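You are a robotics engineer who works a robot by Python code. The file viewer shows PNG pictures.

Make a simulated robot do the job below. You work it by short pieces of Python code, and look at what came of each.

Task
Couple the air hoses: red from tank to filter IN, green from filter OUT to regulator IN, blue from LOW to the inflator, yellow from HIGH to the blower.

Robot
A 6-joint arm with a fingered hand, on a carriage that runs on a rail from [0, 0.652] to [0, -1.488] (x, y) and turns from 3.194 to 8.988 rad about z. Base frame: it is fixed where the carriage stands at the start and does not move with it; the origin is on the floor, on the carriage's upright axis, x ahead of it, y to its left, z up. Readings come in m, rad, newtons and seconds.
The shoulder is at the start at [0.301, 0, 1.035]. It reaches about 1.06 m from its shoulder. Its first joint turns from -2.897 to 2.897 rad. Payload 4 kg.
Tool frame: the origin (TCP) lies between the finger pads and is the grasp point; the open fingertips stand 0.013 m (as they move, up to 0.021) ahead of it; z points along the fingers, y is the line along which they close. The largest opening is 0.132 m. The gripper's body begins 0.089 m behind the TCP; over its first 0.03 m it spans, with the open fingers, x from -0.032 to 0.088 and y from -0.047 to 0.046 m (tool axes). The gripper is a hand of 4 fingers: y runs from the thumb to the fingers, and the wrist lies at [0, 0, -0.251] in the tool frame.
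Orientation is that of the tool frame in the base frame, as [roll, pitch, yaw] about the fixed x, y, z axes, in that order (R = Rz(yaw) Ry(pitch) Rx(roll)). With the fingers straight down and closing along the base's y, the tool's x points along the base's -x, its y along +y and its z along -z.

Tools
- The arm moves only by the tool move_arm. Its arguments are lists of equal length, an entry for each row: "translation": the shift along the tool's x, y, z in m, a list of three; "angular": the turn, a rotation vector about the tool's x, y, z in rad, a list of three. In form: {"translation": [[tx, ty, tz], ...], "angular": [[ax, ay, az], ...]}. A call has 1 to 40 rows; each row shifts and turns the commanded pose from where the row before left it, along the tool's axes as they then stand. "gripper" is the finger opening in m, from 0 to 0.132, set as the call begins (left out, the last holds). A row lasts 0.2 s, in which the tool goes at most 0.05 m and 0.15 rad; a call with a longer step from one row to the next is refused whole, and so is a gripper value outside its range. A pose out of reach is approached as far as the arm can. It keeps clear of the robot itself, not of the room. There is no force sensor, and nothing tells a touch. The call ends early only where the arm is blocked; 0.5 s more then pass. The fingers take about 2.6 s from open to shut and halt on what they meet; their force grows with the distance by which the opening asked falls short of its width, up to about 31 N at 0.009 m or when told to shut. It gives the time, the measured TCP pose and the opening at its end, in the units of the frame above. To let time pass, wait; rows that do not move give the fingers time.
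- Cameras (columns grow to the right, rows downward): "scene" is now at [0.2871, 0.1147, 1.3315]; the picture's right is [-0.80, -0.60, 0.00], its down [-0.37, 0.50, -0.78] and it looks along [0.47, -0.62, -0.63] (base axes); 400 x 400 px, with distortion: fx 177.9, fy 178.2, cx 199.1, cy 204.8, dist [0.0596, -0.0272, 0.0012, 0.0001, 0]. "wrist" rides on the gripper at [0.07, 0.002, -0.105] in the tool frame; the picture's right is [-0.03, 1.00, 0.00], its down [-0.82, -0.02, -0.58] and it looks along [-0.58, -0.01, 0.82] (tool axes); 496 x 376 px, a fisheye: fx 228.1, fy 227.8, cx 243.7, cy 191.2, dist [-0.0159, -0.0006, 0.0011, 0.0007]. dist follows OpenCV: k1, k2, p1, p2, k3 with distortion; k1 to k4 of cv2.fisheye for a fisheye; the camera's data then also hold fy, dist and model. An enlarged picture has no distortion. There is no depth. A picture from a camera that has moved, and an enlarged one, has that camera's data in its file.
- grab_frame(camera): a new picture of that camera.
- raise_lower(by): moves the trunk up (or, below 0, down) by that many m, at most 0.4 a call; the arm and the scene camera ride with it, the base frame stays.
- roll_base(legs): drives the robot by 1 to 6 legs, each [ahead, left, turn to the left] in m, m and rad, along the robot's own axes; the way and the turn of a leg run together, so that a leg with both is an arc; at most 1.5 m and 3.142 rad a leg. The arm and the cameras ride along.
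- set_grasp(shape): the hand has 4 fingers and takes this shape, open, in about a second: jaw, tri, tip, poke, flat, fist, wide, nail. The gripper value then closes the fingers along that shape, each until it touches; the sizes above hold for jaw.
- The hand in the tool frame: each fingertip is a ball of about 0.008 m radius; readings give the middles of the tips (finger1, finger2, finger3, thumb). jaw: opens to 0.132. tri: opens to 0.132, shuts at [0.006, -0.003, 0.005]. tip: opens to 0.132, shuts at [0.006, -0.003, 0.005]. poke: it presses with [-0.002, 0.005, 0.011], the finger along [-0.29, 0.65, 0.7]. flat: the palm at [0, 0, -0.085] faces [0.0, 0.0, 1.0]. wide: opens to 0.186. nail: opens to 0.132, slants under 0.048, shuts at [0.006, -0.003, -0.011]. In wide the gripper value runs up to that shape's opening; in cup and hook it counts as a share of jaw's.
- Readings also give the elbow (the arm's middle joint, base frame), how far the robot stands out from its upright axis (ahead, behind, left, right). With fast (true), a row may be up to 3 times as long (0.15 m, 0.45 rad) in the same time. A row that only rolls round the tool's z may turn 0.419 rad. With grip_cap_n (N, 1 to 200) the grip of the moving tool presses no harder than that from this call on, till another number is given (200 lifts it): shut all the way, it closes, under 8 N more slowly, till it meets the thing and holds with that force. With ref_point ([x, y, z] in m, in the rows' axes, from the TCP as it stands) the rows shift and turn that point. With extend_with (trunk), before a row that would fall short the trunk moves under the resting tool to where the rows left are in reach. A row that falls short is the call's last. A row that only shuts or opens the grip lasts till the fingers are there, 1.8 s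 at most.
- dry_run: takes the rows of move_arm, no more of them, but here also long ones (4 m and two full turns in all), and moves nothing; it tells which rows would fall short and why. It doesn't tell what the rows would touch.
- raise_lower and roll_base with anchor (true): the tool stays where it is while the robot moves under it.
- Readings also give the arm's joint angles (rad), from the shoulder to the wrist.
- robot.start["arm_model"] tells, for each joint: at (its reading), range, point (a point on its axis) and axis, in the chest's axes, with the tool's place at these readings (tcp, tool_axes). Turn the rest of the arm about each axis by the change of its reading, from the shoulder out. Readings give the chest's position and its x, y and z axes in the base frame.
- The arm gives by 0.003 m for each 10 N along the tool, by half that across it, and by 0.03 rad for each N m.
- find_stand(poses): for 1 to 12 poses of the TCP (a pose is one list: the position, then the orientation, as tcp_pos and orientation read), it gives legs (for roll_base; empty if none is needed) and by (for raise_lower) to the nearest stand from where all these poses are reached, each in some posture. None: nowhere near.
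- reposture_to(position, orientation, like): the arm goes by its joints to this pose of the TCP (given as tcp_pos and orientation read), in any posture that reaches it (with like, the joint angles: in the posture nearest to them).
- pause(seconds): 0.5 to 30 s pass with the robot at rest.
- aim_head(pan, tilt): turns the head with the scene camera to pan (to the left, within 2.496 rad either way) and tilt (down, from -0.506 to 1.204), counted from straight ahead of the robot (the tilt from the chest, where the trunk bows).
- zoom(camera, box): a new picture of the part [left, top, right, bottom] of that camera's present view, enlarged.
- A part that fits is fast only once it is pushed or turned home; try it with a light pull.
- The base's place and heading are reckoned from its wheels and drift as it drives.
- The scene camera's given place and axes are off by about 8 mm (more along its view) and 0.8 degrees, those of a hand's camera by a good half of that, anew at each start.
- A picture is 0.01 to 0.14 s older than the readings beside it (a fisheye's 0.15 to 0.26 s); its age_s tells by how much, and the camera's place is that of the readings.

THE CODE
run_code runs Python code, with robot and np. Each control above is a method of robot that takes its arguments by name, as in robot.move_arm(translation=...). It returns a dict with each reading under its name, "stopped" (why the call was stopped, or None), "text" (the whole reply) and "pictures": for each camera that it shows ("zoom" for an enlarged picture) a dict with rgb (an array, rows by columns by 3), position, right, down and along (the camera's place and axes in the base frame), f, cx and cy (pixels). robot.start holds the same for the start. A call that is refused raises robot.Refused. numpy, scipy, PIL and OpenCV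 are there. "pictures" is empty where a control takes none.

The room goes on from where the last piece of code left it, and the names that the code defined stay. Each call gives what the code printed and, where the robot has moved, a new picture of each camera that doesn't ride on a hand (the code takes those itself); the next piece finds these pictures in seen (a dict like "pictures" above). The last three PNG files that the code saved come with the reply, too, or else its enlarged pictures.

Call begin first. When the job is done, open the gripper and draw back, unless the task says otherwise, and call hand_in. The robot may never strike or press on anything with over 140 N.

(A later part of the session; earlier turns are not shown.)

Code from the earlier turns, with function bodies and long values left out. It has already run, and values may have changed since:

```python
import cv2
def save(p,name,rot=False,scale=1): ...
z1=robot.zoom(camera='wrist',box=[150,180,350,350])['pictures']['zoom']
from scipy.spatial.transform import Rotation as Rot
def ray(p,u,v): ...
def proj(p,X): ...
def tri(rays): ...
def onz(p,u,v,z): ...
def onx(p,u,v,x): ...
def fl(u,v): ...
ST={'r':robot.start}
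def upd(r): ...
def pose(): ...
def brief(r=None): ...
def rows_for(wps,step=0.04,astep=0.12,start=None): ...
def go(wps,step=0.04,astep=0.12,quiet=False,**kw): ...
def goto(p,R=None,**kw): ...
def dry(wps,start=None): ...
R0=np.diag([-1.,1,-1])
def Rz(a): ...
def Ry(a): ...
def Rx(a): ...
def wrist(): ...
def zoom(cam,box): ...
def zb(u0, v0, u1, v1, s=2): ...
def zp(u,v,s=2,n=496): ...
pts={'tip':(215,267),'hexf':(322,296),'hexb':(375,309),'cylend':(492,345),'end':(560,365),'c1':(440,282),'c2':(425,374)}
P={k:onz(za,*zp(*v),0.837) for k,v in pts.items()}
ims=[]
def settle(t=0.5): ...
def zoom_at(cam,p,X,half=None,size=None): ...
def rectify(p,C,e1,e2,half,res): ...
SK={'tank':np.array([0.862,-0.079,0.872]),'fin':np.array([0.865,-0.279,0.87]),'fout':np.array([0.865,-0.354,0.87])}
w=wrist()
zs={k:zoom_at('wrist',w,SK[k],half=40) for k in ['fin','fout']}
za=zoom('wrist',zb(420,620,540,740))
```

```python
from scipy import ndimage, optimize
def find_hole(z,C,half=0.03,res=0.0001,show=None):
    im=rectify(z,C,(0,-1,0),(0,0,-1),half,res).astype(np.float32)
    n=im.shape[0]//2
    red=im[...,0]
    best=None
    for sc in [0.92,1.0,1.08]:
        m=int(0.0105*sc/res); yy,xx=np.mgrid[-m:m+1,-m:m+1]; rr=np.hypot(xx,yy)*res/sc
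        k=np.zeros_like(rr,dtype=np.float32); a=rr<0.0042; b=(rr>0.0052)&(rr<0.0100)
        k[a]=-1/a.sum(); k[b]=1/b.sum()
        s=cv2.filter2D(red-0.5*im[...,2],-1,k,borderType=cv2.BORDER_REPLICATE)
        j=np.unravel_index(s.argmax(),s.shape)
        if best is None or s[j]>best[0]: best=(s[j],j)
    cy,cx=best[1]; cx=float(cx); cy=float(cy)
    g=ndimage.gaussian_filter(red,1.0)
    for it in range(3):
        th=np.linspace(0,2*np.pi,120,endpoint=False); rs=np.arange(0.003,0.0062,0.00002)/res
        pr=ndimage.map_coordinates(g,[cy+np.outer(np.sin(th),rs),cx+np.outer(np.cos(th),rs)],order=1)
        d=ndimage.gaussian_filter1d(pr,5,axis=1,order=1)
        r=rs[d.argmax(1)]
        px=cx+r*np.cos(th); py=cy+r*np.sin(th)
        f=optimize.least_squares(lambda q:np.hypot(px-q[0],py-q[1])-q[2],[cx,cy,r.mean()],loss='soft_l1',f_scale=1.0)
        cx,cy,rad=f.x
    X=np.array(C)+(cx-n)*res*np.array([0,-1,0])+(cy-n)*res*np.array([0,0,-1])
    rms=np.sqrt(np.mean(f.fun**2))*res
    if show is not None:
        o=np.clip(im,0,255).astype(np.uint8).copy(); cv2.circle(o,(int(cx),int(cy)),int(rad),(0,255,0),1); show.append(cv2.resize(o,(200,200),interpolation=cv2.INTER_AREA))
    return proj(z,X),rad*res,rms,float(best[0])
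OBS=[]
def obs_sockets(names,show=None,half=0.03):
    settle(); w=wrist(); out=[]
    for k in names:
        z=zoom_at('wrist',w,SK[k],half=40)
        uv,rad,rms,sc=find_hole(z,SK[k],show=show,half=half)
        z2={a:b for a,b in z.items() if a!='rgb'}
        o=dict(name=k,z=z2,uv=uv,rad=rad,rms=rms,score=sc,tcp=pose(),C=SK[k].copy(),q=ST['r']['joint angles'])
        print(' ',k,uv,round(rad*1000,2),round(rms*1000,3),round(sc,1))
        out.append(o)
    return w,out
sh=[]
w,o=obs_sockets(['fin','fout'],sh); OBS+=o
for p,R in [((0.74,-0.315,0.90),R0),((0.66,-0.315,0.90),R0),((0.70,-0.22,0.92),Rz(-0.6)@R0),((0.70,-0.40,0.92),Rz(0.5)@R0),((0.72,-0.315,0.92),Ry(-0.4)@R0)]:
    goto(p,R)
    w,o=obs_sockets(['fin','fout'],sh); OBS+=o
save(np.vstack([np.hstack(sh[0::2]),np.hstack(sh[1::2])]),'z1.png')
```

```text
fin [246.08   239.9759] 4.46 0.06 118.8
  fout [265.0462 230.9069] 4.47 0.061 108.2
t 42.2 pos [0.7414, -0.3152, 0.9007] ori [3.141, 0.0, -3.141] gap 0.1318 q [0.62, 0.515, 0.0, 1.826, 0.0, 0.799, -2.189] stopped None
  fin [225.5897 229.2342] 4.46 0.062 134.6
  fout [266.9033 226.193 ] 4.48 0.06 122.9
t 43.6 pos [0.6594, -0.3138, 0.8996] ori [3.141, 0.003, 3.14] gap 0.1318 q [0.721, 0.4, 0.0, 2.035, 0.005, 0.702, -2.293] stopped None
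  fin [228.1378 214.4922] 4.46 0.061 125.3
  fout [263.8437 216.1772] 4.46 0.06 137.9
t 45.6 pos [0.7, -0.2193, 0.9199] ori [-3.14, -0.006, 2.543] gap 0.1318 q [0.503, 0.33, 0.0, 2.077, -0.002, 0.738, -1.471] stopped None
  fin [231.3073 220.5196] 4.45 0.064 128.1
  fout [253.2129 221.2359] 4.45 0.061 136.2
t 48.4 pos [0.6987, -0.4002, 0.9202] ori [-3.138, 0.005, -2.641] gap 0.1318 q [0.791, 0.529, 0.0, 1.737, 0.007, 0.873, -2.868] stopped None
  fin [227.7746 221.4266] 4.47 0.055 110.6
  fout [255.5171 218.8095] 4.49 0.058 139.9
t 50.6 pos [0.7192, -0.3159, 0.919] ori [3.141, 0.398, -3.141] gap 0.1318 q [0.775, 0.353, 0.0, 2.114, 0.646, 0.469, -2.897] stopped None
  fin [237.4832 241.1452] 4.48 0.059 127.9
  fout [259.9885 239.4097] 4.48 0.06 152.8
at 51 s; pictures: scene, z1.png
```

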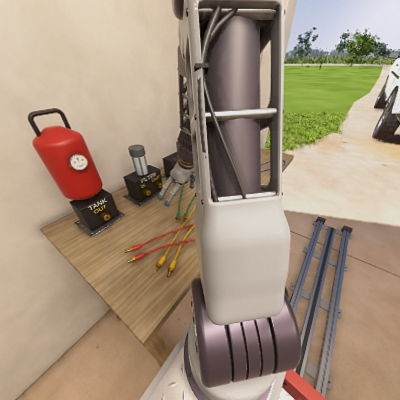

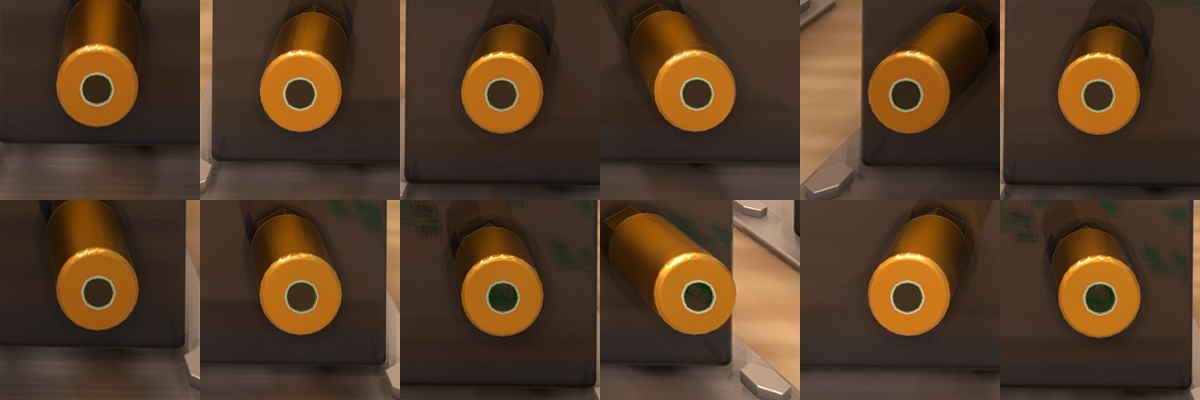

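```python
def camR(p): 
    M=np.stack([p['right'],p['down'],p['along']],1); U,S,Vt=np.linalg.svd(M); return U@Vt
def corr(p,c):
    M=camR(p); q=dict(p)
    q['position']=np.array(p['position'])+M@c[:3]
    M2=M@Rot.from_rotvec(c[3:6]).as_matrix()
    q['right'],q['down'],q['along']=M2.T
    return q
for o in OBS[::2]:
    p,R=o['tcp']; print(R.T@(o['z']['position']-p), Rot.from_matrix(R.T@camR(o['z'])).as_rotvec())
def BA(OBS,c0=np.zeros(6),fix=False,verbose=True):
    names=sorted({o['name'] for o in OBS})
    def res(x):
        c=c0 if fix else x[:6]; r=[]
        for o in OBS:
            X=x[6+3*names.index(o['name']):][:3]
            z=corr(o['z'],c); oo,d=ray(z,*o['uv'])
            e=(X-oo)-d*((X-oo)@d); M=camR(z)
            r+=list((M.T@e)/0.0004)
        r+=list(x[:3]/0.004)+list(x[3:6]/0.007)
        return np.array(r)
    x0=np.concatenate([c0]+[SK[k] for k in names])
    f=optimize.least_squares(res,x0,x_scale=0.001)
    sd=np.sqrt(np.diag(np.linalg.inv(f.jac.T@f.jac)))
    if verbose:
        print('c',f.x[:6],'sd',sd[:6])
        for i,k in enumerate(names): print(k,f.x[6+3*i:][:3],sd[6+3*i:][:3])
        print((f.fun[:-6].reshape(-1,3)*0.4).round(2).T)
    return f.x[:6],{k:f.x[6+3*i:][:3] for i,k in enumerate(names)}
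CW,S_=BA(OBS)
BA(OBS,fix=True);
```

```text
[ 0.0697  0.0018 -0.1055] [-0.4801 -0.4904  1.5406]
[ 0.0705  0.0027 -0.1035] [-0.48   -0.4915  1.5401]
[ 0.0687  0.001  -0.1032] [-0.4801 -0.4919  1.5402]
[ 0.0704  0.0008 -0.1034] [-0.4776 -0.4905  1.5403]
[ 0.0706  0.0014 -0.105 ] [-0.4769 -0.4893  1.5411]
[ 0.0692  0.0026 -0.1048] [-0.4753 -0.4906  1.5436]
c [ 0.0004 -0.0014 -0.0001  0.0039 -0.005  -0.0083] sd [0.0012 0.0017 0.0011 0.0031 0.0033 0.0027]
fin [ 0.8676 -0.2785  0.867 ] [0.0005 0.0007 0.0019]
fout [ 0.8679 -0.3554  0.8667] [0.0006 0.0007 0.0018]
[[-0.35 -0.32 -0.31  0.04  0.09 -0.1   0.25  0.23  0.19  0.19  0.07  0.02]
 [-0.18 -0.1   0.05  0.01 -0.3  -0.34 -0.03  0.21  0.42  0.2   0.01  0.03]
 [ 0.07 -0.02  0.03  0.    0.15  0.17 -0.04 -0.1  -0.22 -0.05 -0.01 -0.  ]]
c [0. 0. 0. 0. 0. 0.] sd [0.004 0.004 0.004 0.007 0.007 0.007]
fin [ 0.8677 -0.2787  0.8701] [0.0005 0.0002 0.0004]
fout [ 0.8677 -0.355   0.8693] [0.0005 0.0002 0.0004]
[[-0.82 -0.8  -0.1   0.06  0.51  0.35  0.57  0.54  0.33  0.33 -0.52 -0.46]
 [-0.54 -0.46  0.15  0.15 -0.19 -0.14 -0.12 -0.04  0.44  0.33  0.13  0.11]
 [ 0.21 -0.   -0.04 -0.04  0.03  0.13 -0.06  0.04 -0.24 -0.09  0.06 -0.07]]
at 51 s; pictures: none, as the robot has not moved
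```

```python
SK['fin']=S_['fin'];SK['fout']=S_['fout']
sh=[]
for p,R in [((0.72,-0.315,0.93),Rx(0.6)@R0),((0.72,-0.315,0.93),Rx(-0.7)@R0),((0.72,-0.315,0.93),R0),((0.76,-0.315,1.0),Ry(0.2)@R0),((0.55,-0.315,0.95),R0)]:
    goto(p,R)
    w,o=obs_sockets(['fin','fout'],sh); OBS+=o
save(np.vstack([np.hstack(sh[0::2]),np.hstack(sh[1::2])]),'z1.png')
OK=[o for o in OBS if o['rms']<0.00012]
CW,S_=BA(OK)
```

```text
t 52.6 pos [0.7215, -0.3141, 0.9316] ori [2.543, 0.0, -3.14] gap 0.1318 q [0.826, 0.684, 0.0, 1.546, 0.398, 1.391, -2.566] stopped None
  fin [260.8107 244.2432] 4.52 0.065 136.1
  fout [281.4926 226.2405] 4.53 0.063 135.1
t 55.8 pos [0.7213, -0.3144, 0.9292] ori [-2.442, 0.003, 3.139] gap 0.1318 q [0.351, 0.398, 0.0, 2.145, -1.182, 0.71, -0.939] stopped None
  fin [210.2748 216.2892] 4.53 0.067 132.3
  fout [236.9891 232.7713] 4.55 0.064 120.6
t 58.0 pos [0.7193, -0.3165, 0.9303] ori [-3.139, -0.006, 3.14] gap 0.1318 q [0.644, 0.442, 0.0, 1.854, -0.005, 0.85, -2.21] stopped None
  fin [233.5227 240.7372] 4.49 0.062 121.4
  fout [265.1137 238.0259] 4.51 0.063 111.1
t 59.6 pos [0.7615, -0.3129, 1.002] ori [3.134, -0.199, 3.14] gap 0.1318 q [0.553, 0.522, 0.0, 1.52, -0.103, 1.274, -2.082] stopped None
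  fin [238.1669 249.5873] 4.49 0.076 91.5
  fout [263.1728 241.5861] 4.52 0.07 94.3
t 61.7 pos [0.5468, -0.3171, 0.9498] ori [-3.136, 0.001, -3.14] gap 0.1318 q [0.908, 0.173, 0.0, 2.208, -0.003, 0.754, -2.478] stopped None
  fin [226.0459 221.9065] 4.48 0.061 108.3
  fout [254.131  224.8465] 4.49 0.059 111.8
c [-0.0022  0.0008 -0.0014  0.0046 -0.0009 -0.008 ] sd [0.0006 0.0006 0.0007 0.0018 0.0024 0.0019]
fin [ 0.8679 -0.2802  0.8696] [0.0005 0.0004 0.0004]
fout [ 0.8678 -0.3569  0.8695] [0.0005 0.0004 0.0004]
[[-0.65 -0.69 -0.15  0.07  0.07 -0.18  0.6   0.44  0.17  0.21 -0.12  0.01 -0.03  0.    0.02  0.18 -0.21 -0.37 -0.01  0.28  0.35 -0.02]
 [-0.14 -0.15  0.05  0.02 -0.17 -0.13  0.42  0.71  0.16 -0.09  0.43  0.44 -0.1  -0.27  0.18  0.59 -0.7  -0.8  -0.08  0.   -0.14 -0.22]
 [ 0.09 -0.07  0.01  0.    0.08  0.05 -0.29 -0.34 -0.09  0.06 -0.03 -0.05  0.03  0.12 -0.09 -0.17  0.26  0.21  0.01  0.04  0.04  0.12]]
at 62 s; pictures: scene, z1.png
```

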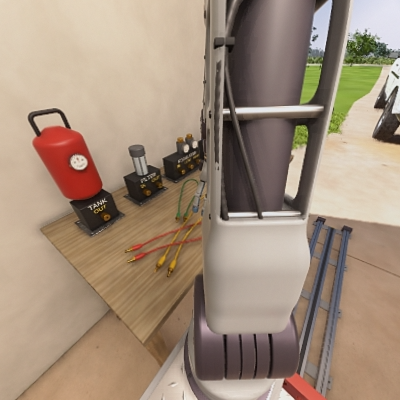

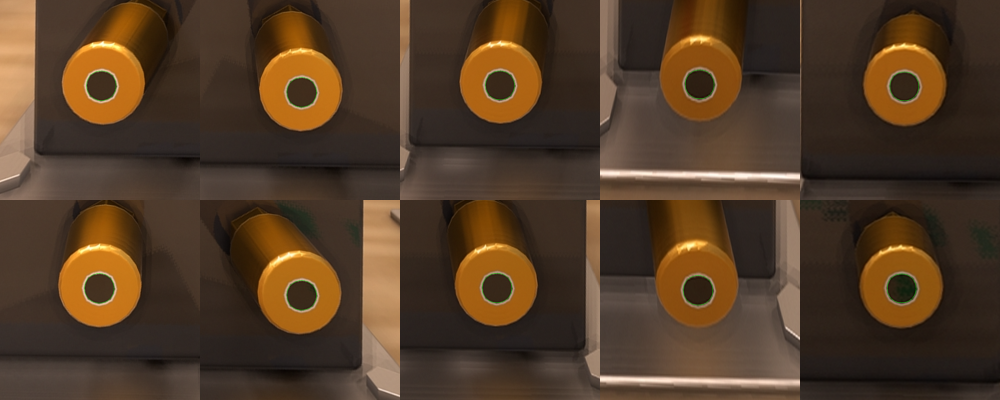

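```python
SK['fin']=S_['fin'];SK['fout']=S_['fout']
tc=np.mean([o['tcp'][1].T@(o['z']['position']-o['tcp'][0]) for o in OBS],0)
Rc=Rot.from_matrix([o['tcp'][1].T@camR(o['z']) for o in OBS]).mean().as_matrix()
print(tc,Rc)
def toolpose(p):
    R=camR(p)@Rc.T; return np.array(p['position'])-R@tc,R
sh=[];OT=[]
SK['tank']=np.array([0.862,-0.079,0.87])
ws=[]
for p,R in [((0.66,-0.08,0.93),R0),((0.74,-0.08,0.90),R0),((0.70,-0.16,0.92),Rz(0.5)@R0)]:
    goto(p,R)
    w,o=obs_sockets(['tank'],sh); OT+=o; ws.append(w); print(toolpose(w)[0])
def trisock(os_):
    return tri([ray(corr(o['z'],CW),*o['uv']) for o in os_])
print(trisock(OT))
SK['tank']=trisock(OT)[0]
save(np.hstack(sh),'z1.png')
save(ws[0],'w2.png',True,2);save(ws[2],'w3.png',True,2)
```

```text
[ 0.0699  0.0017 -0.1045] [[-0.0259 -0.8157 -0.578 ]
 [ 0.9997 -0.0211 -0.015 ]
 [ 0.     -0.5781  0.8159]]
t 64.0 pos [0.6632, -0.0804, 0.9285] ori [-3.141, -0.002, -3.141] gap 0.1318 q [0.216, 0.152, 0.0, 2.311, -0.002, 0.679, -1.785] stopped None
  tank [254.88   234.0216] 4.41 0.058 133.0
[ 0.6634 -0.0805  0.9295]
t 65.5 pos [0.7379, -0.0812, 0.9005] ori [3.14, -0.002, -3.138] gap 0.1318 q [0.185, 0.342, 0.0, 2.128, 0.003, 0.677, -1.759] stopped None
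  tank [262.1692 247.8213] 4.39 0.061 142.1
[ 0.7381 -0.0793  0.9013]
t 67.3 pos [0.6999, -0.1591, 0.9201] ori [3.14, 0.004, -2.65] gap 0.1318 q [0.382, 0.278, 0.0, 2.157, 0.005, 0.707, -2.447] stopped None
  tank [250.4817 241.3275] 4.41 0.057 119.4
[ 0.6998 -0.1571  0.9209]
(array([ 0.8657, -0.0781,  0.8714]), [0.0004, 0.0004, 0.0])
at 68 s; pictures: scene, z1.png, w2.png, w3.png
```

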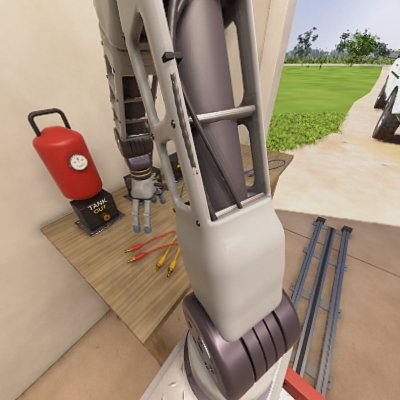

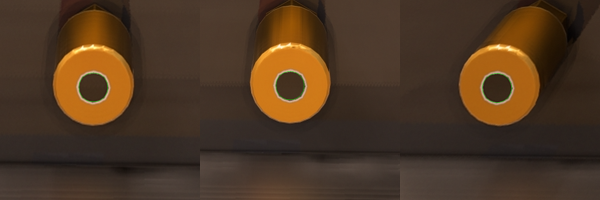

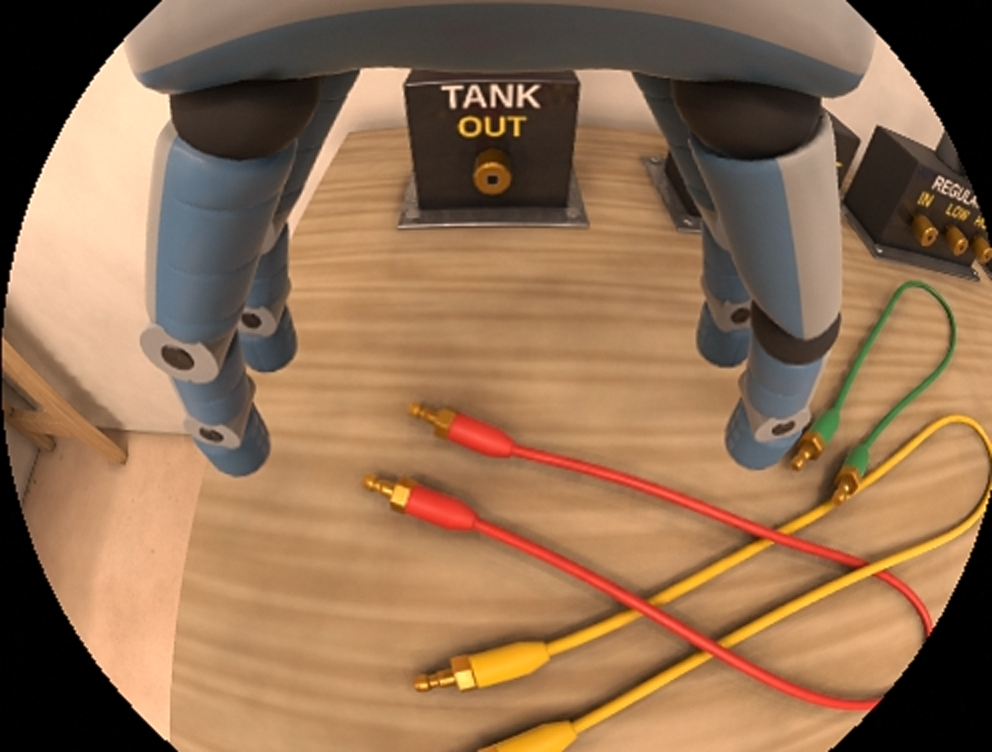

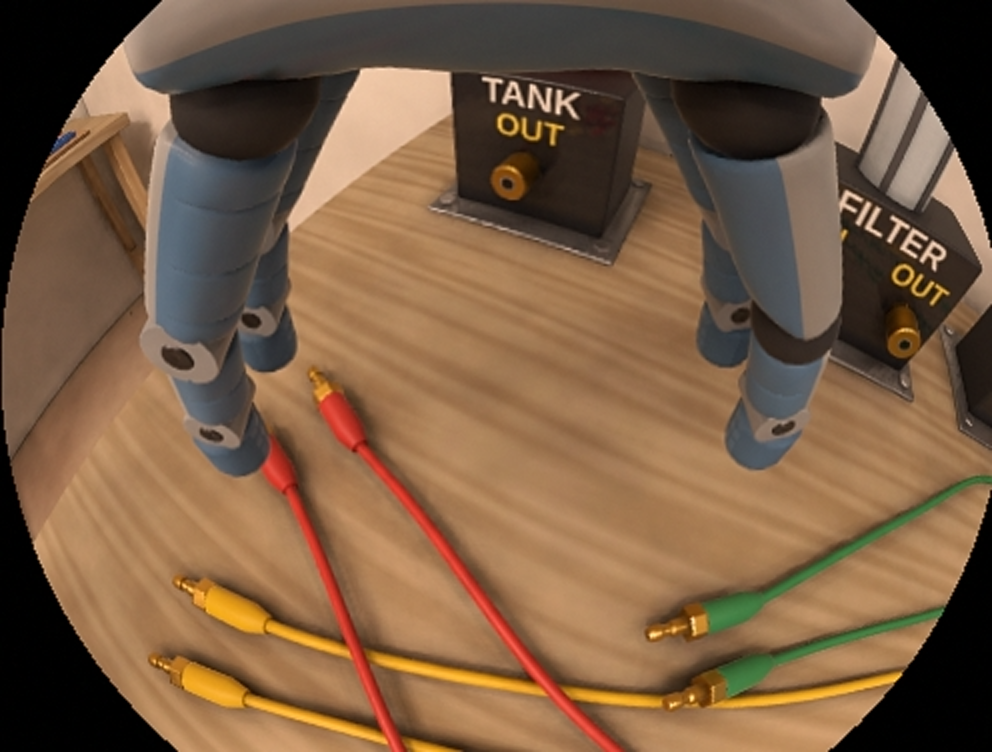

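```python
zs=zoom('scene',[20,80,180,240]); 
im=cv2.resize(zs['rgb'],None,fx=2.5,fy=2.5,interpolation=cv2.INTER_CUBIC)
def drawpts(im,p,X,s,col=(0,255,0),r=1):
    for u,v in np.atleast_2d(proj(p,X)):
        if np.isfinite(u) and abs(u)<5000 and abs(v)<5000: cv2.circle(im,(int(round((u+.5)*s-.5)),int(round((v+.5)*s-.5))),r,col,-1)
th=np.linspace(0,2*np.pi,60)
def circ(c,r): return np.array(c)+r*np.stack([np.cos(th),np.sin(th),0*th],1)
for z in [0.97,1.12]: drawpts(im,zs,circ((0.94,-0.078,z),0.065),2.5)
drawpts(im,zs,np.array([SK['tank'],SK['fin']]),2.5,r=3)
p,R=pose()
for h in [0.14,0.18,0.25]: drawpts(im,zs,circ(p+[0,0,h],0.04),2.5,(0,255,255))
save(im,'z1.png')
```

```text
at 68 s; pictures: z1.png
```

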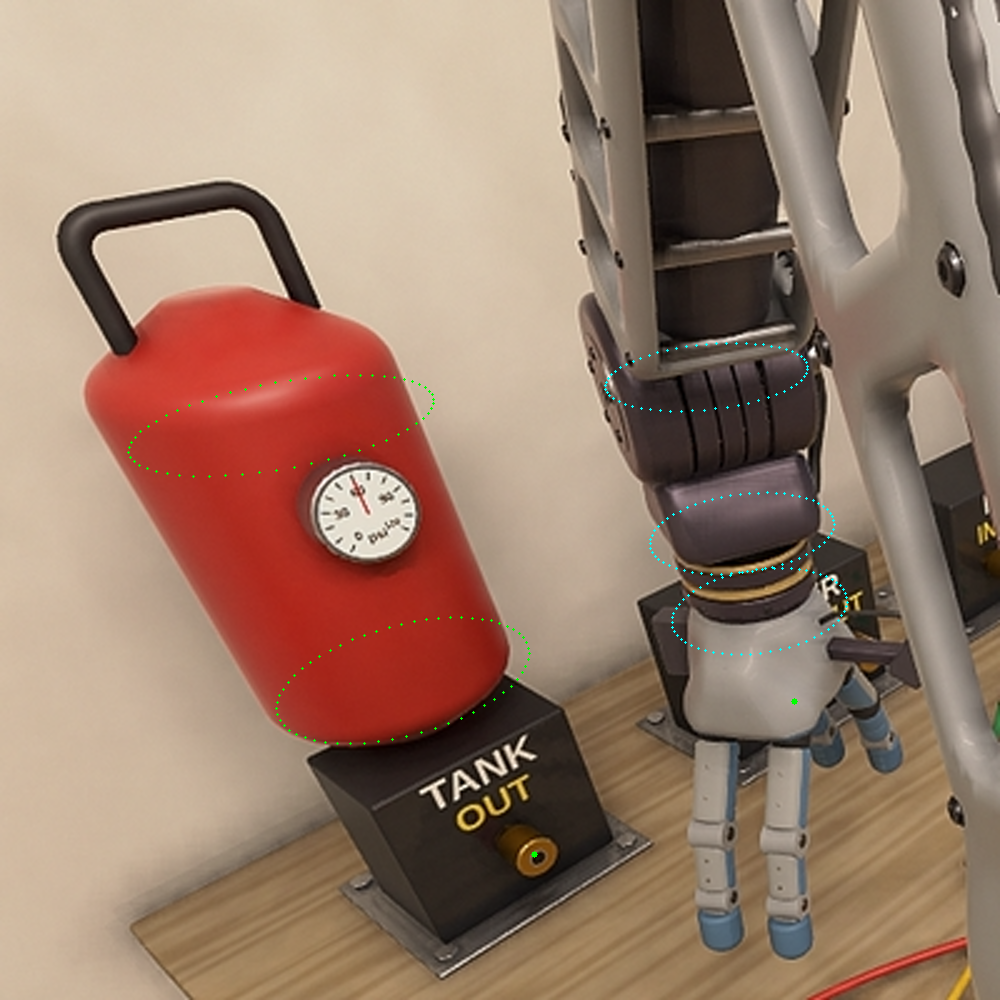

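```python
print(tri([ray(corr(z1,CW),*fl(93,121)),ray(zs,365/2.5,512/2.5)]))
PV=[]
def plugviews(C,poses,size=0.05):
    out=[]
    for p,R in poses:
        if p is not None: goto(p,R,quiet=True)
        settle(); w=wrist()
        z=zoom_at('wrist',corr(w,CW),C,half=None,size=size); out.append(z)
    return out
C=np.array([0.68,-0.055,0.837])
PV=plugviews(C,[((0.68,-0.06,0.89),Rz(0.0)@R0),((0.665,-0.10,0.89),Rz(1.1)@R0),((0.70,-0.03,0.89),Rz(-0.8)@R0)],size=0.055)
for i,z in enumerate(PV): save(z,f'z{i+1}.png',True,2)
```

```text
(array([ 0.8928, -0.0785,  1.0835]), [0.0008, 0.0008])
at 77 s; pictures: scene, z1.png, z2.png, z3.png
```

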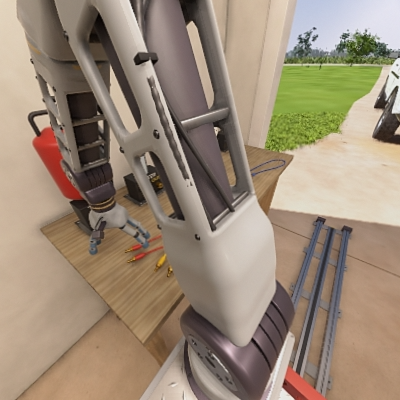

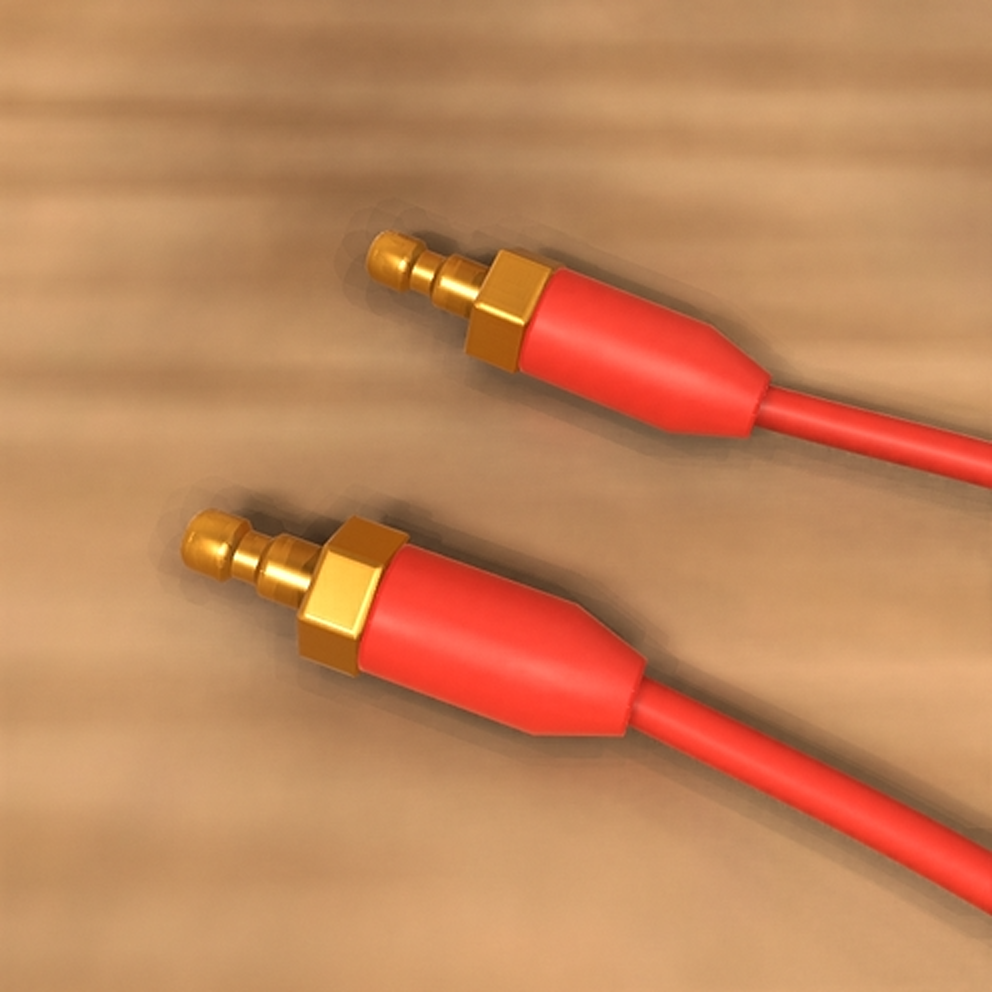

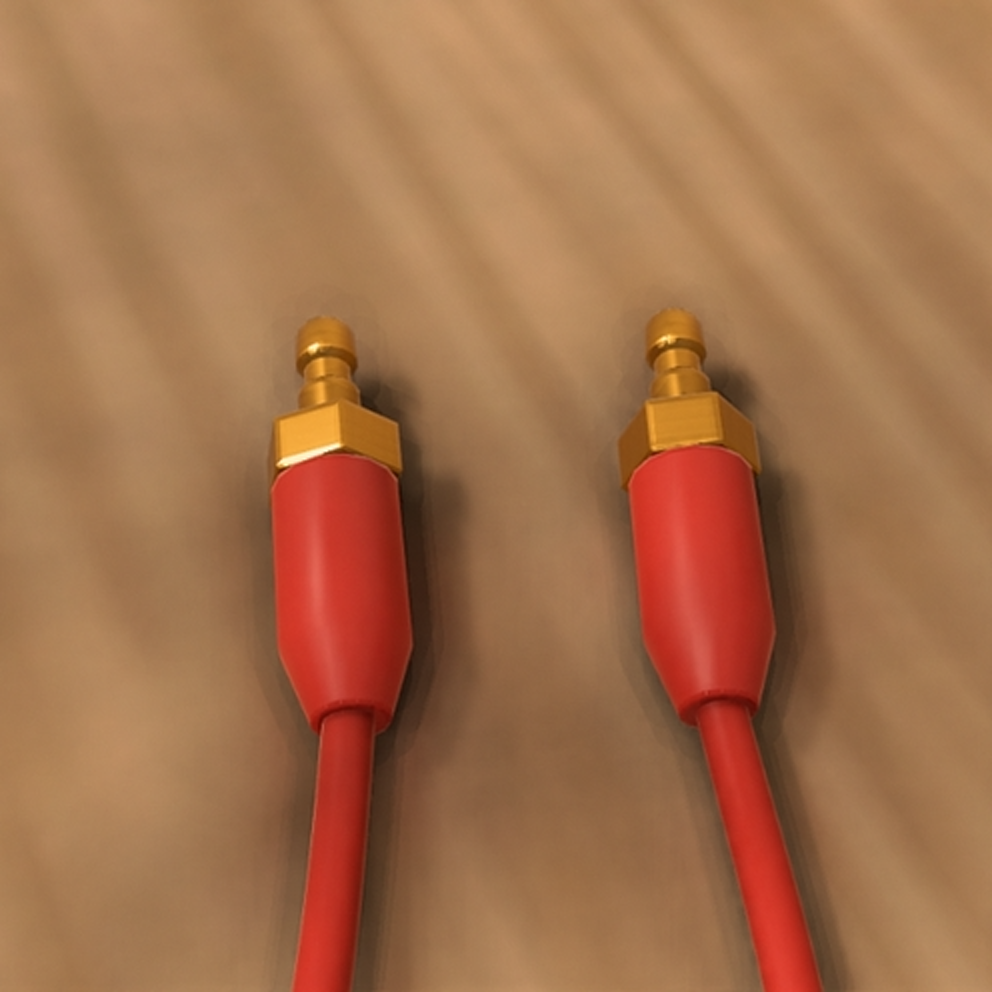

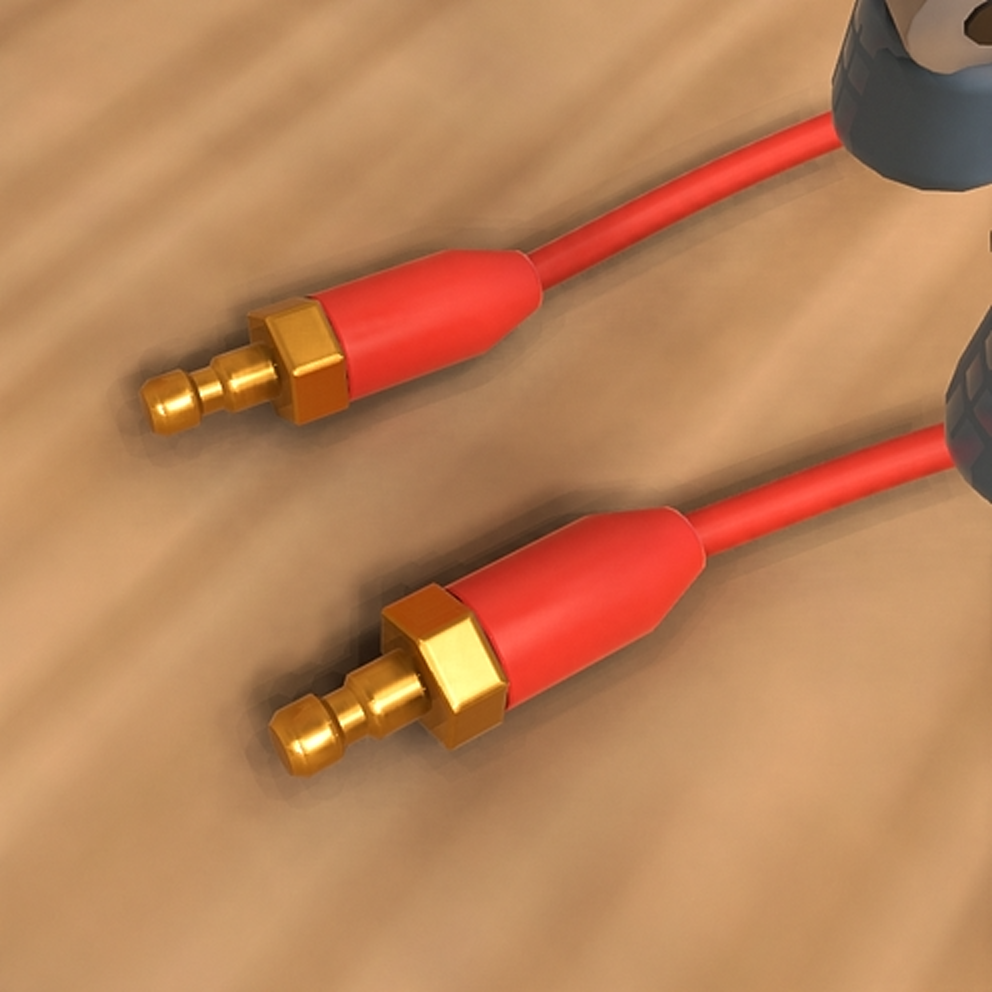

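```python
PVc=[corr(z,CW) for z in PV]
def mid(a,b): return ((a[0]+b[0])/2,(a[1]+b[1])/2)
B={'tip':[(184,538),None,(284,742)],
   's1':[((410,545),(360,668)),((273,492),(399,492)),((450,587),(512,708))],
   's2':[((578,605),(532,735)),((278,640),(412,640)),((590,515),(655,628))],
   's3':[((645,660),(625,735)),((309,727),(390,727)),((672,508),(703,570))]}
Q={}
for k,v in B.items():
    rs=[ray(z,*zp(*(a if k=='tip' else mid(*a)))) for z,a in zip(PVc,v) if a is not None]
    Q[k],e=tri(rs)
    rr=[] if k=='tip' else [np.mean([np.linalg.norm(np.cross(Q[k]-ray(z,*zp(*b))[0],ray(z,*zp(*b))[1])) for b in a]) for z,a in zip(PVc,v)]
    print(k,Q[k],e,np.linalg.norm(Q[k]-Q['tip']),np.array(rr)*1000)
d=Q['tip']-Q['s3']; d/=np.linalg.norm(d); print(d)
# side view, rectified through the plug's axis
ims=[]
for z in (PVc[0],PVc[2]):
    v=Q['s1']-z['position']; e2=np.cross(d,v); e2/=np.linalg.norm(e2)
    im=rectify(z,Q['tip']-0.03*d,-d,e2,0.04,0.00008)[330:671].copy()
    for s in range(0,66,2):
        x=int(round(500+(s-30)/0.08)); cv2.line(im,(x,0),(x,20 if s%10 else 45),(255,255,255),1)
    ims.append(im)
save(np.vstack(ims),'z1.png')
```

```text
tip [ 0.671  -0.0146  0.8315] [0.0006, 0.0006] 0.0 []
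s1 [ 0.6626 -0.0398  0.83  ] [0.0004, 0.0013, 0.0009] 0.026562547444301608 [7.6216 7.7159 7.6872]
s2 [ 0.6552 -0.06    0.8295] [0.0007, 0.0013, 0.0007] 0.048096622516605375 [7.7612 7.7632 7.6362]
s3 [ 0.6516 -0.0698  0.8283] [0.0001, 0.0009, 0.0008] 0.058551468088265675 [4.3276 4.5667 4.1785]
[0.3312 0.942  0.0536]
at 77 s; pictures: z1.png
```

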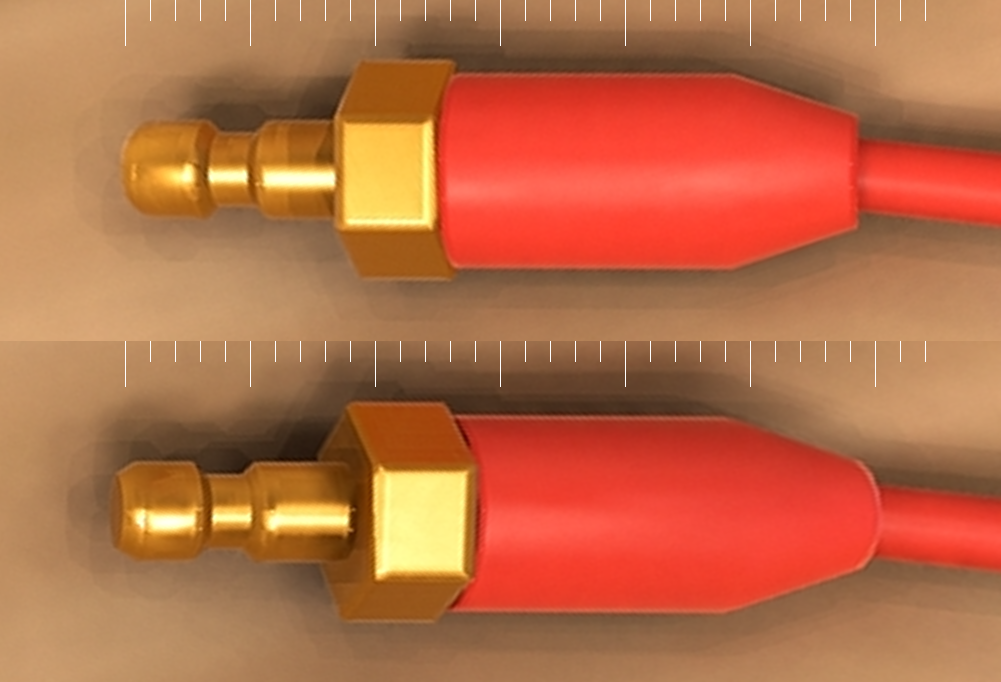

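```python
PROF=np.array([(0,0),(0,2.6),(1.4,3.85),(6.2,3.85),(7.2,2.85),(9.8,2.85),(10.9,3.85),(18,3.85),(18,8.6),(26,8.6),(26,7.8),(48.2,7.8),(58.3,4.5),(58.3,3.0),(75,3.0)])*1e-3
def prof_r(s): 
    return np.where((s<0)|(s>0.075),-1,np.interp(s,PROF[:,0]+np.arange(len(PROF))*1e-9,PROF[:,1]))
def basis(d):
    a=np.cross([0,0,1.],d)
    if np.linalg.norm(a)<1e-3: a=np.array([0,1.,0])
    a/=np.linalg.norm(a); return a,np.cross(d,a)
def dirv(yaw,pit): return np.array([np.cos(yaw)*np.cos(pit),np.sin(yaw)*np.cos(pit),np.sin(pit)])
def model_pts(T,d,c):
    """returns list of (s,r,phi,kind) outline samples and tangents"""
    e1,e2=basis(d); ax=-d; out=[]
    cv_=c-T; cs=cv_@ax; c1=cv_@e1; c2=cv_@e2; cr=np.hypot(c1,c2); cp=np.arctan2(c2,c1)
    for i,n in [(1,1),(2,4),(4,2),(6,6),(10,14),(11,8)]:
        (s0,r0),(s1,r1)=PROF[i],PROF[i+1]; m=(r1-r0)/(s1-s0)
        for t in (np.arange(n)+.5)/n:
            s=s0+t*(s1-s0); r=r0+t*(r1-r0)
            q=(r+m*(cs-s))/cr
            if abs(q)<1:
                for sg in (1,-1): out.append((s,r,cp+sg*np.arccos(q),m,0))
    for i,n in [(1,20),(2,24),(10,40),(12,28),(11,40),(3,24)]:
        s,r=PROF[i]
        for ph in np.arange(n)/n*2*np.pi+cp:
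            rad=np.cos(ph-cp)*cr-r; al=cs-s
            f=[]
            for a,b in ((PROF[i-1],PROF[i]),(PROF[i],PROF[i+1])):
                ds,dr=b-a; f.append((ds*rad-dr*al)/np.hypot(ds,dr)/np.hypot(rad,al))
            if i==10: ok=f[1]>0.25
            else: ok=f[0]*f[1]<0
            if ok: out.append((s,r,ph,0,1))
    o=np.array(out)
    X,Tn=pts_xyz(o,T,d)
    v=c-X; v/=np.linalg.norm(v,axis=1)[:,None]
    vis=np.ones(len(X),bool)
    for t in np.arange(0.001,0.06,0.0007):
        Y=X+v*t-T; s=Y@ax; r=np.linalg.norm(Y-np.outer(s,ax),axis=1)
        pr=prof_r(s); hexz=(s>0.018)&(s<0.026)
        pr=np.where(hexz,np.where((o[:,4]==1)&(abs(o[:,0]-0.026)<1e-6),7.9e-3,9.4e-3),pr)
        vis&=~(r<pr-0.00015)
    return o[vis]
def pts_xyz(o,T,d):
    e1,e2=basis(d); u=np.outer(np.cos(o[:,2]),e1)+np.outer(np.sin(o[:,2]),e2)
    X=T-np.outer(o[:,0],d)+u*o[:,1:2]
    tg=np.where(o[:,4:5]==0,-d+u*o[:,3:4],np.cross(d,u))
    return X,tg
def fit_plug(views,T,yaw,pit,ranges=(14,8,5,3,2.5,2),prior=None,masks=None,verbose=True,shift=False):
    labs=[ndimage.gaussian_filter(cv2.cvtColor(z['rgb'],cv2.COLOR_RGB2LAB).astype(np.float32)*np.array([1,1.6,1.6],np.float32),(0.7,0.7,0)) for z in views]
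    x=np.array([*T,yaw,pit]+[0,0]*len(views),float)
    for rg in ranges:
        data=[]
        for j,(z,lab) in enumerate(zip(views,labs)):
            d=dirv(x[3],x[4]); o=model_pts(x[:3],d,z['position'])
            X,tg=pts_xyz(o,x[:3],d); uv=proj(z,X); t2=proj(z,X+tg*1e-4)-uv; t2/=np.linalg.norm(t2,axis=1)[:,None]
            uv=uv+x[5+2*j:7+2*j]
            nn=np.stack([-t2[:,1],t2[:,0]],1)
            ks=np.arange(-rg-1,rg+1.01,0.25)
            prf=0
            for w_ in (-1,0,1):
                S=uv[:,None,:]+nn[:,None,:]*ks[None,:,None]+w_*t2[:,None,:]
                prf=prf+np.stack([ndimage.map_coordinates(lab[...,ch],[S[...,1],S[...,0]],order=1,mode='nearest') for ch in range(3)],-1)/3
            g=np.linalg.norm(ndimage.gaussian_filter1d(prf,1.5,axis=1,order=1),axis=2)*4
            gi=(g*np.exp(-0.5*(ks/(rg*1.0))**2))[:,4:-4].argmax(1)+4
            gm=g[np.arange(len(g)),gi]
            H,W=lab.shape[:2]
            ok=(gm>3)&(gi>4)&(gi<len(ks)-5)&(uv[:,0]>3)&(uv[:,0]<W-4)&(uv[:,1]>3)&(uv[:,1]<H-4)
            if masks is not None and masks[j] is not None:
                ok&=~masks[j][np.clip(uv[:,1].astype(int),0,H-1),np.clip(uv[:,0].astype(int),0,W-1)]
            data.append((o[ok],nn[ok],(uv+nn*ks[gi][:,None])[ok]))
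        def res(x):
            r=[]; d=dirv(x[3],x[4])
            for j,(z,(o,nn,tp)) in enumerate(zip(views,data)):
                X,_=pts_xyz(o,x[:3],d); r.append(((proj(z,X)+x[5+2*j:7+2*j]-tp)*nn).sum(1)/0.5)
                pxmm=z['f']/np.linalg.norm(x[:3]-z['position'])*1e-3
                r.append(x[5+2*j:7+2*j]/(pxmm*(0.5 if shift else 1e-3)))
            if prior is not None: r.append(prior(x))
            return np.concatenate(r)
        f=optimize.least_squares(res,x,loss='cauchy',f_scale=max(1.5,rg/2),x_scale=[1e-3]*3+[0.02]*2+[1,1]*len(views))
        x=f.x
    sd=np.sqrt(np.diag(np.linalg.inv(f.jac.T@f.jac+1e-9*np.eye(len(x)))))
    if verbose: print('tip',x[:3],'yaw,pit deg',np.degrees(x[3:5]).round(2),'sd mm',(sd[:3]*1000).round(2),np.degrees(sd[3:5]).round(2),'n',[len(a[0]) for a in data],'mad px',round(np.median(abs(f.fun))*0.5,2),'shift',x[5:].round(1))
    ims=[]
    for j,(z,(o,nn,tp)) in enumerate(zip(views,data)):
        im=cv2.resize(z['rgb'],None,fx=2,fy=2,interpolation=cv2.INTER_CUBIC)
        X,_=pts_xyz(o,x[:3],dirv(x[3],x[4]))
        for u,v in proj(z,X)+x[5+2*j:7+2*j]: cv2.circle(im,(int(round(2*u+.5)),int(round(2*v+.5))),2,(0,255,255),-1)
        ims.append(im)
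    return x[:5],ims
x,ims=fit_plug(PVc,Q['tip'],np.arctan2(d[1],d[0]),0.05,shift=True)
for z in PVc: fit_plug([z],x[:3],x[3],x[4])
save(cv2.resize(np.hstack([i[::-1,::-1] for i in ims]),None,fx=0.5,fy=0.5,interpolation=cv2.INTER_AREA),'z1.png')
```

```text
tip [ 0.6717 -0.0137  0.831 ] yaw,pit deg [70.14  2.44] sd mm [0.23 0.27 0.21] [0.04 0.15] n [106, 100, 113] mad px 0.24 shift [-5.2 -1.9 -5.8 -1.9 -2.   0.3]
tip [ 0.6714 -0.015   0.8304] yaw,pit deg [70.14  2.22] sd mm [0.06 0.03 0.18] [0.09 0.32] n [106] mad px 0.02 shift [-0. -0.]
tip [ 0.6728 -0.0149  0.8308] yaw,pit deg [69.97  2.03] sd mm [0.06 0.2  0.21] [0.05 0.21] n [100] mad px 0.23 shift [-0. -0.]
tip [ 0.6712 -0.0137  0.8327] yaw,pit deg [70.29  3.57] sd mm [0.04 0.09 0.31] [0.06 0.22] n [115] mad px 0.22 shift [0. 0.]
at 77 s; pictures: z1.png
```

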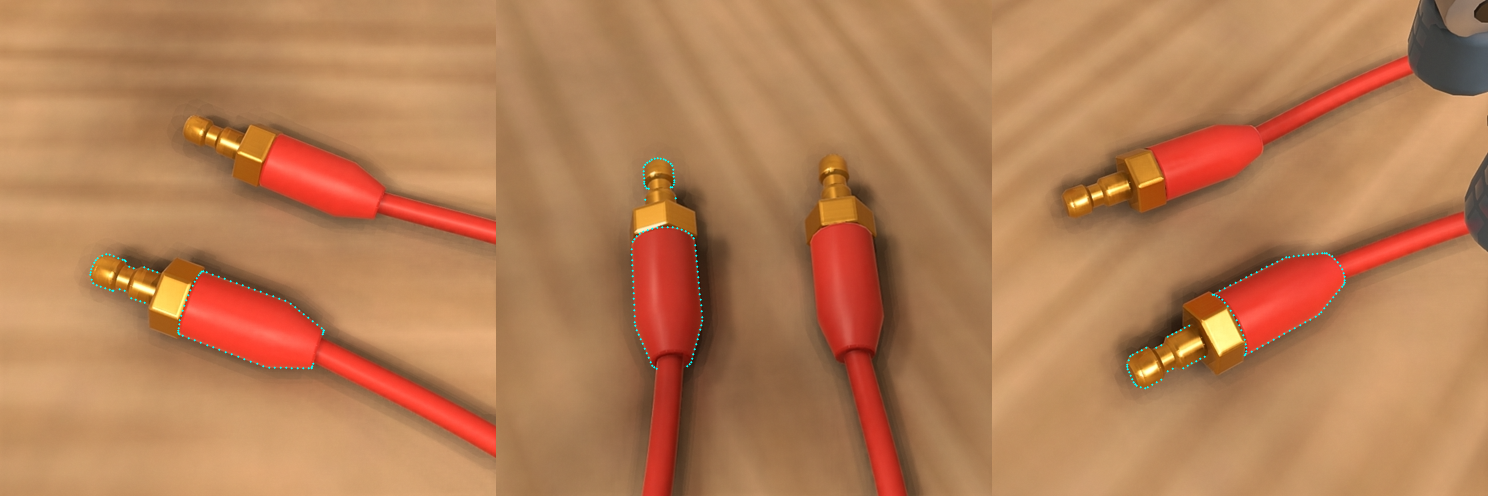

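```python
ZT=0.822
def topmap(z,xc,yc,half=0.3,res=0.0006,zz=None,grid=0.05):
    zz=ZT+0.004 if zz is None else zz
    im=rectify(z,(xc,yc,zz),(0,-1,0),(-1,0,0),half,res).copy(); n=im.shape[0]//2
    for g in np.arange(np.ceil((xc-half)/grid),(xc+half)/grid)*grid:
        v=int(round(n-(g-xc)/res)); cv2.line(im,(0,v),(14,v),(0,0,0),1); cv2.putText(im,'%.2f'%g,(16,v+4),0,0.42,(0,0,0),1,cv2.LINE_AA)
        for h in np.arange(np.ceil((yc-half)/grid),(yc+half)/grid)*grid:
            cv2.drawMarker(im,(int(round(n-(h-yc)/res)),v),(0,0,0),cv2.MARKER_CROSS,5)
    for h in np.arange(np.ceil((yc-half)/grid),(yc+half)/grid)*grid:
        u=int(round(n-(h-yc)/res)); cv2.putText(im,'%.2f'%h,(u-20,im.shape[0]-6),0,0.42,(0,0,0),1,cv2.LINE_AA)
    return im
def look(xc,yc,half=0.3,name='map.png',box=[110,0,386,340],res=None):
    settle(); z=corr(zoom('wrist',box),CW)
    im=topmap(z,xc,yc,half,res or half/480); save(im,name); return z
go([((0.70,-0.03,0.98),Rz(-0.4)@R0),((0.62,-0.42,1.08),R0)])
z=look(0.66,-0.42,0.3)
```

```text
t 80.4 pos [0.6181, -0.4204, 1.078] ori [3.132, 0.0, 3.14] gap 0.1318 q [0.929, 0.302, 0.0, 1.641, 0.009, 1.206, -2.503] stopped None
at 81 s; pictures: scene, map.png
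```

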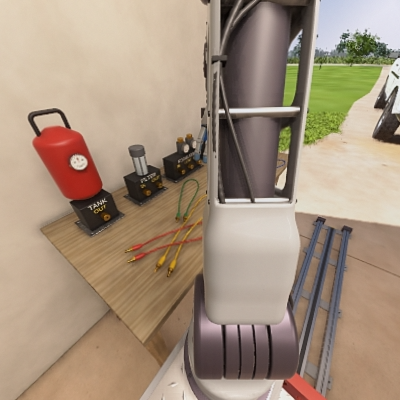

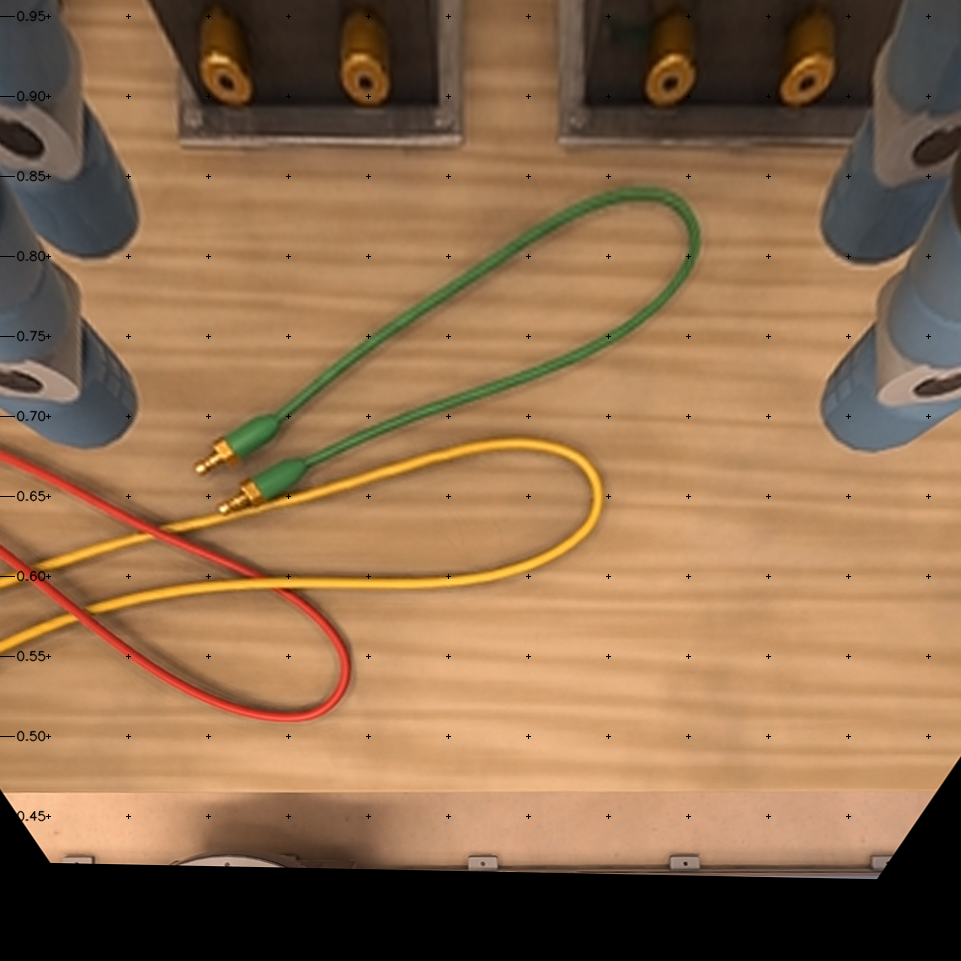

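```python
def topmap(z,xc,yc,half=0.3,res=0.0006,zz=None,grid=0.05):
    zz=ZT+0.004 if zz is None else zz
    im=rectify(z,(xc,yc,zz),(0,-1,0),(-1,0,0),half,res).copy(); n=im.shape[0]//2
    def txt(s,o):
        cv2.putText(im,s,o,0,0.42,(0,0,0),3,cv2.LINE_AA); cv2.putText(im,s,o,0,0.42,(255,255,255),1,cv2.LINE_AA)
    for g in np.arange(np.ceil((xc-half)/grid),(xc+half)/grid)*grid:
        v=int(round(n-(g-xc)/res)); txt('%.2f'%g,(2,v+4))
        for h in np.arange(np.ceil((yc-half)/grid),(yc+half)/grid)*grid:
            cv2.drawMarker(im,(int(round(n-(h-yc)/res)),v),(0,0,0),cv2.MARKER_CROSS,5)
    for h in np.arange(np.ceil((yc-half)/grid),(yc+half)/grid)*grid:
        u=int(round(n-(h-yc)/res)); txt('%.2f'%h,(u-22,im.shape[0]-6))
    return im
r=upd(robot.roll_base(legs=[[0,-0.28,0]])); print(r['text'])
SK['rin']=np.array([0.867,-0.523,0.87]);SK['low']=np.array([0.867,-0.60,0.87]);SK['high']=np.array([0.867,-0.676,0.87])
sh=[];OR=[]
for p in [(0.66,-0.60,0.93),(0.76,-0.60,0.95)]:
    goto(p,R0)
    w,o=obs_sockets(['rin','low','high'],sh); OR+=o
for k in ['rin','low','high']:
    X,e=trisock([o for o in OR if o['name']==k]); print(k,X,e)
    SK[k]=X
save(np.hstack(sh),'z1.png')
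goto((0.79,-0.555,0.90),R0)
z=look(0.80,-0.55,0.08,box=[150,30,346,250])
```

```text
clock: 83.0
tcp_pos: [0.619, -0.6968, 1.0759]
orientation: [3.134, 0.002, -3.137]
finger_gap: 0.1318
shape: jaw
fingertips: [[0.0176, 0.0736, 0.005], [-0.0181, 0.0735, 0.0048], [-0.0179, -0.0739, 0.0043], [0.0175, -0.0741, 0.0049]]
joint angles: [0.927, 0.302, 0.0, 1.642, 0.005, 1.204, -2.499]
elbow: [0.4009, -0.4072, 1.4286]
trunk travel left (down, up): [-0.35, 0.278]
robot x, y, heading: [0.0006, -0.2753, 0.004]
stands out: [0.675, 0.3, 1.162, 1.44]
chest position: [0.3001, -0.277, 1.0352]
chest axes: [[1.0, 0.0054, 0.0], [-0.0054, 1.0, 0.0], [0.0, 0.0, 1.0]]
head pan, tilt: [-0.929, 0.675]
t 84.3 pos [0.6592, -0.6008, 0.9319] ori [-3.14, 0.002, -3.138] gap 0.1318 q [0.737, 0.358, 0.0, 1.99, 0.0, 0.791, -2.306] stopped None
  rin [223.276  214.0059] 4.48 0.056 119.4
  low [260.1117 218.8935] 4.49 0.061 125.3
  high [291.9402 207.113 ] 4.5 0.059 125.3
t 85.8 pos [0.7613, -0.6013, 0.9494] ori [-3.136, -0.01, 3.137] gap 0.1318 q [0.611, 0.494, 0.0, 1.705, -0.01, 0.948, -2.164] stopped None
  rin [233.155  245.9849] 4.46 0.063 110.6
  low [269.8016 252.5087] 4.49 0.063 116.7
  high [293.3808 237.1747] 4.51 0.063 111.4
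rin [ 0.8734 -0.5206  0.8661] [0.0004, 0.0004]
low [ 0.874  -0.598   0.8654] [0.0002, 0.0002]
high [ 0.8735 -0.6754  0.8656] [0.0007, 0.0007]
t 87.2 pos [0.7918, -0.5551, 0.8991] ori [-3.139, 0.001, 3.136] gap 0.1318 q [0.515, 0.557, 0.0, 1.751, -0.002, 0.834, -2.075] stopped None
at 88 s; pictures: scene, z1.png, map.png
```

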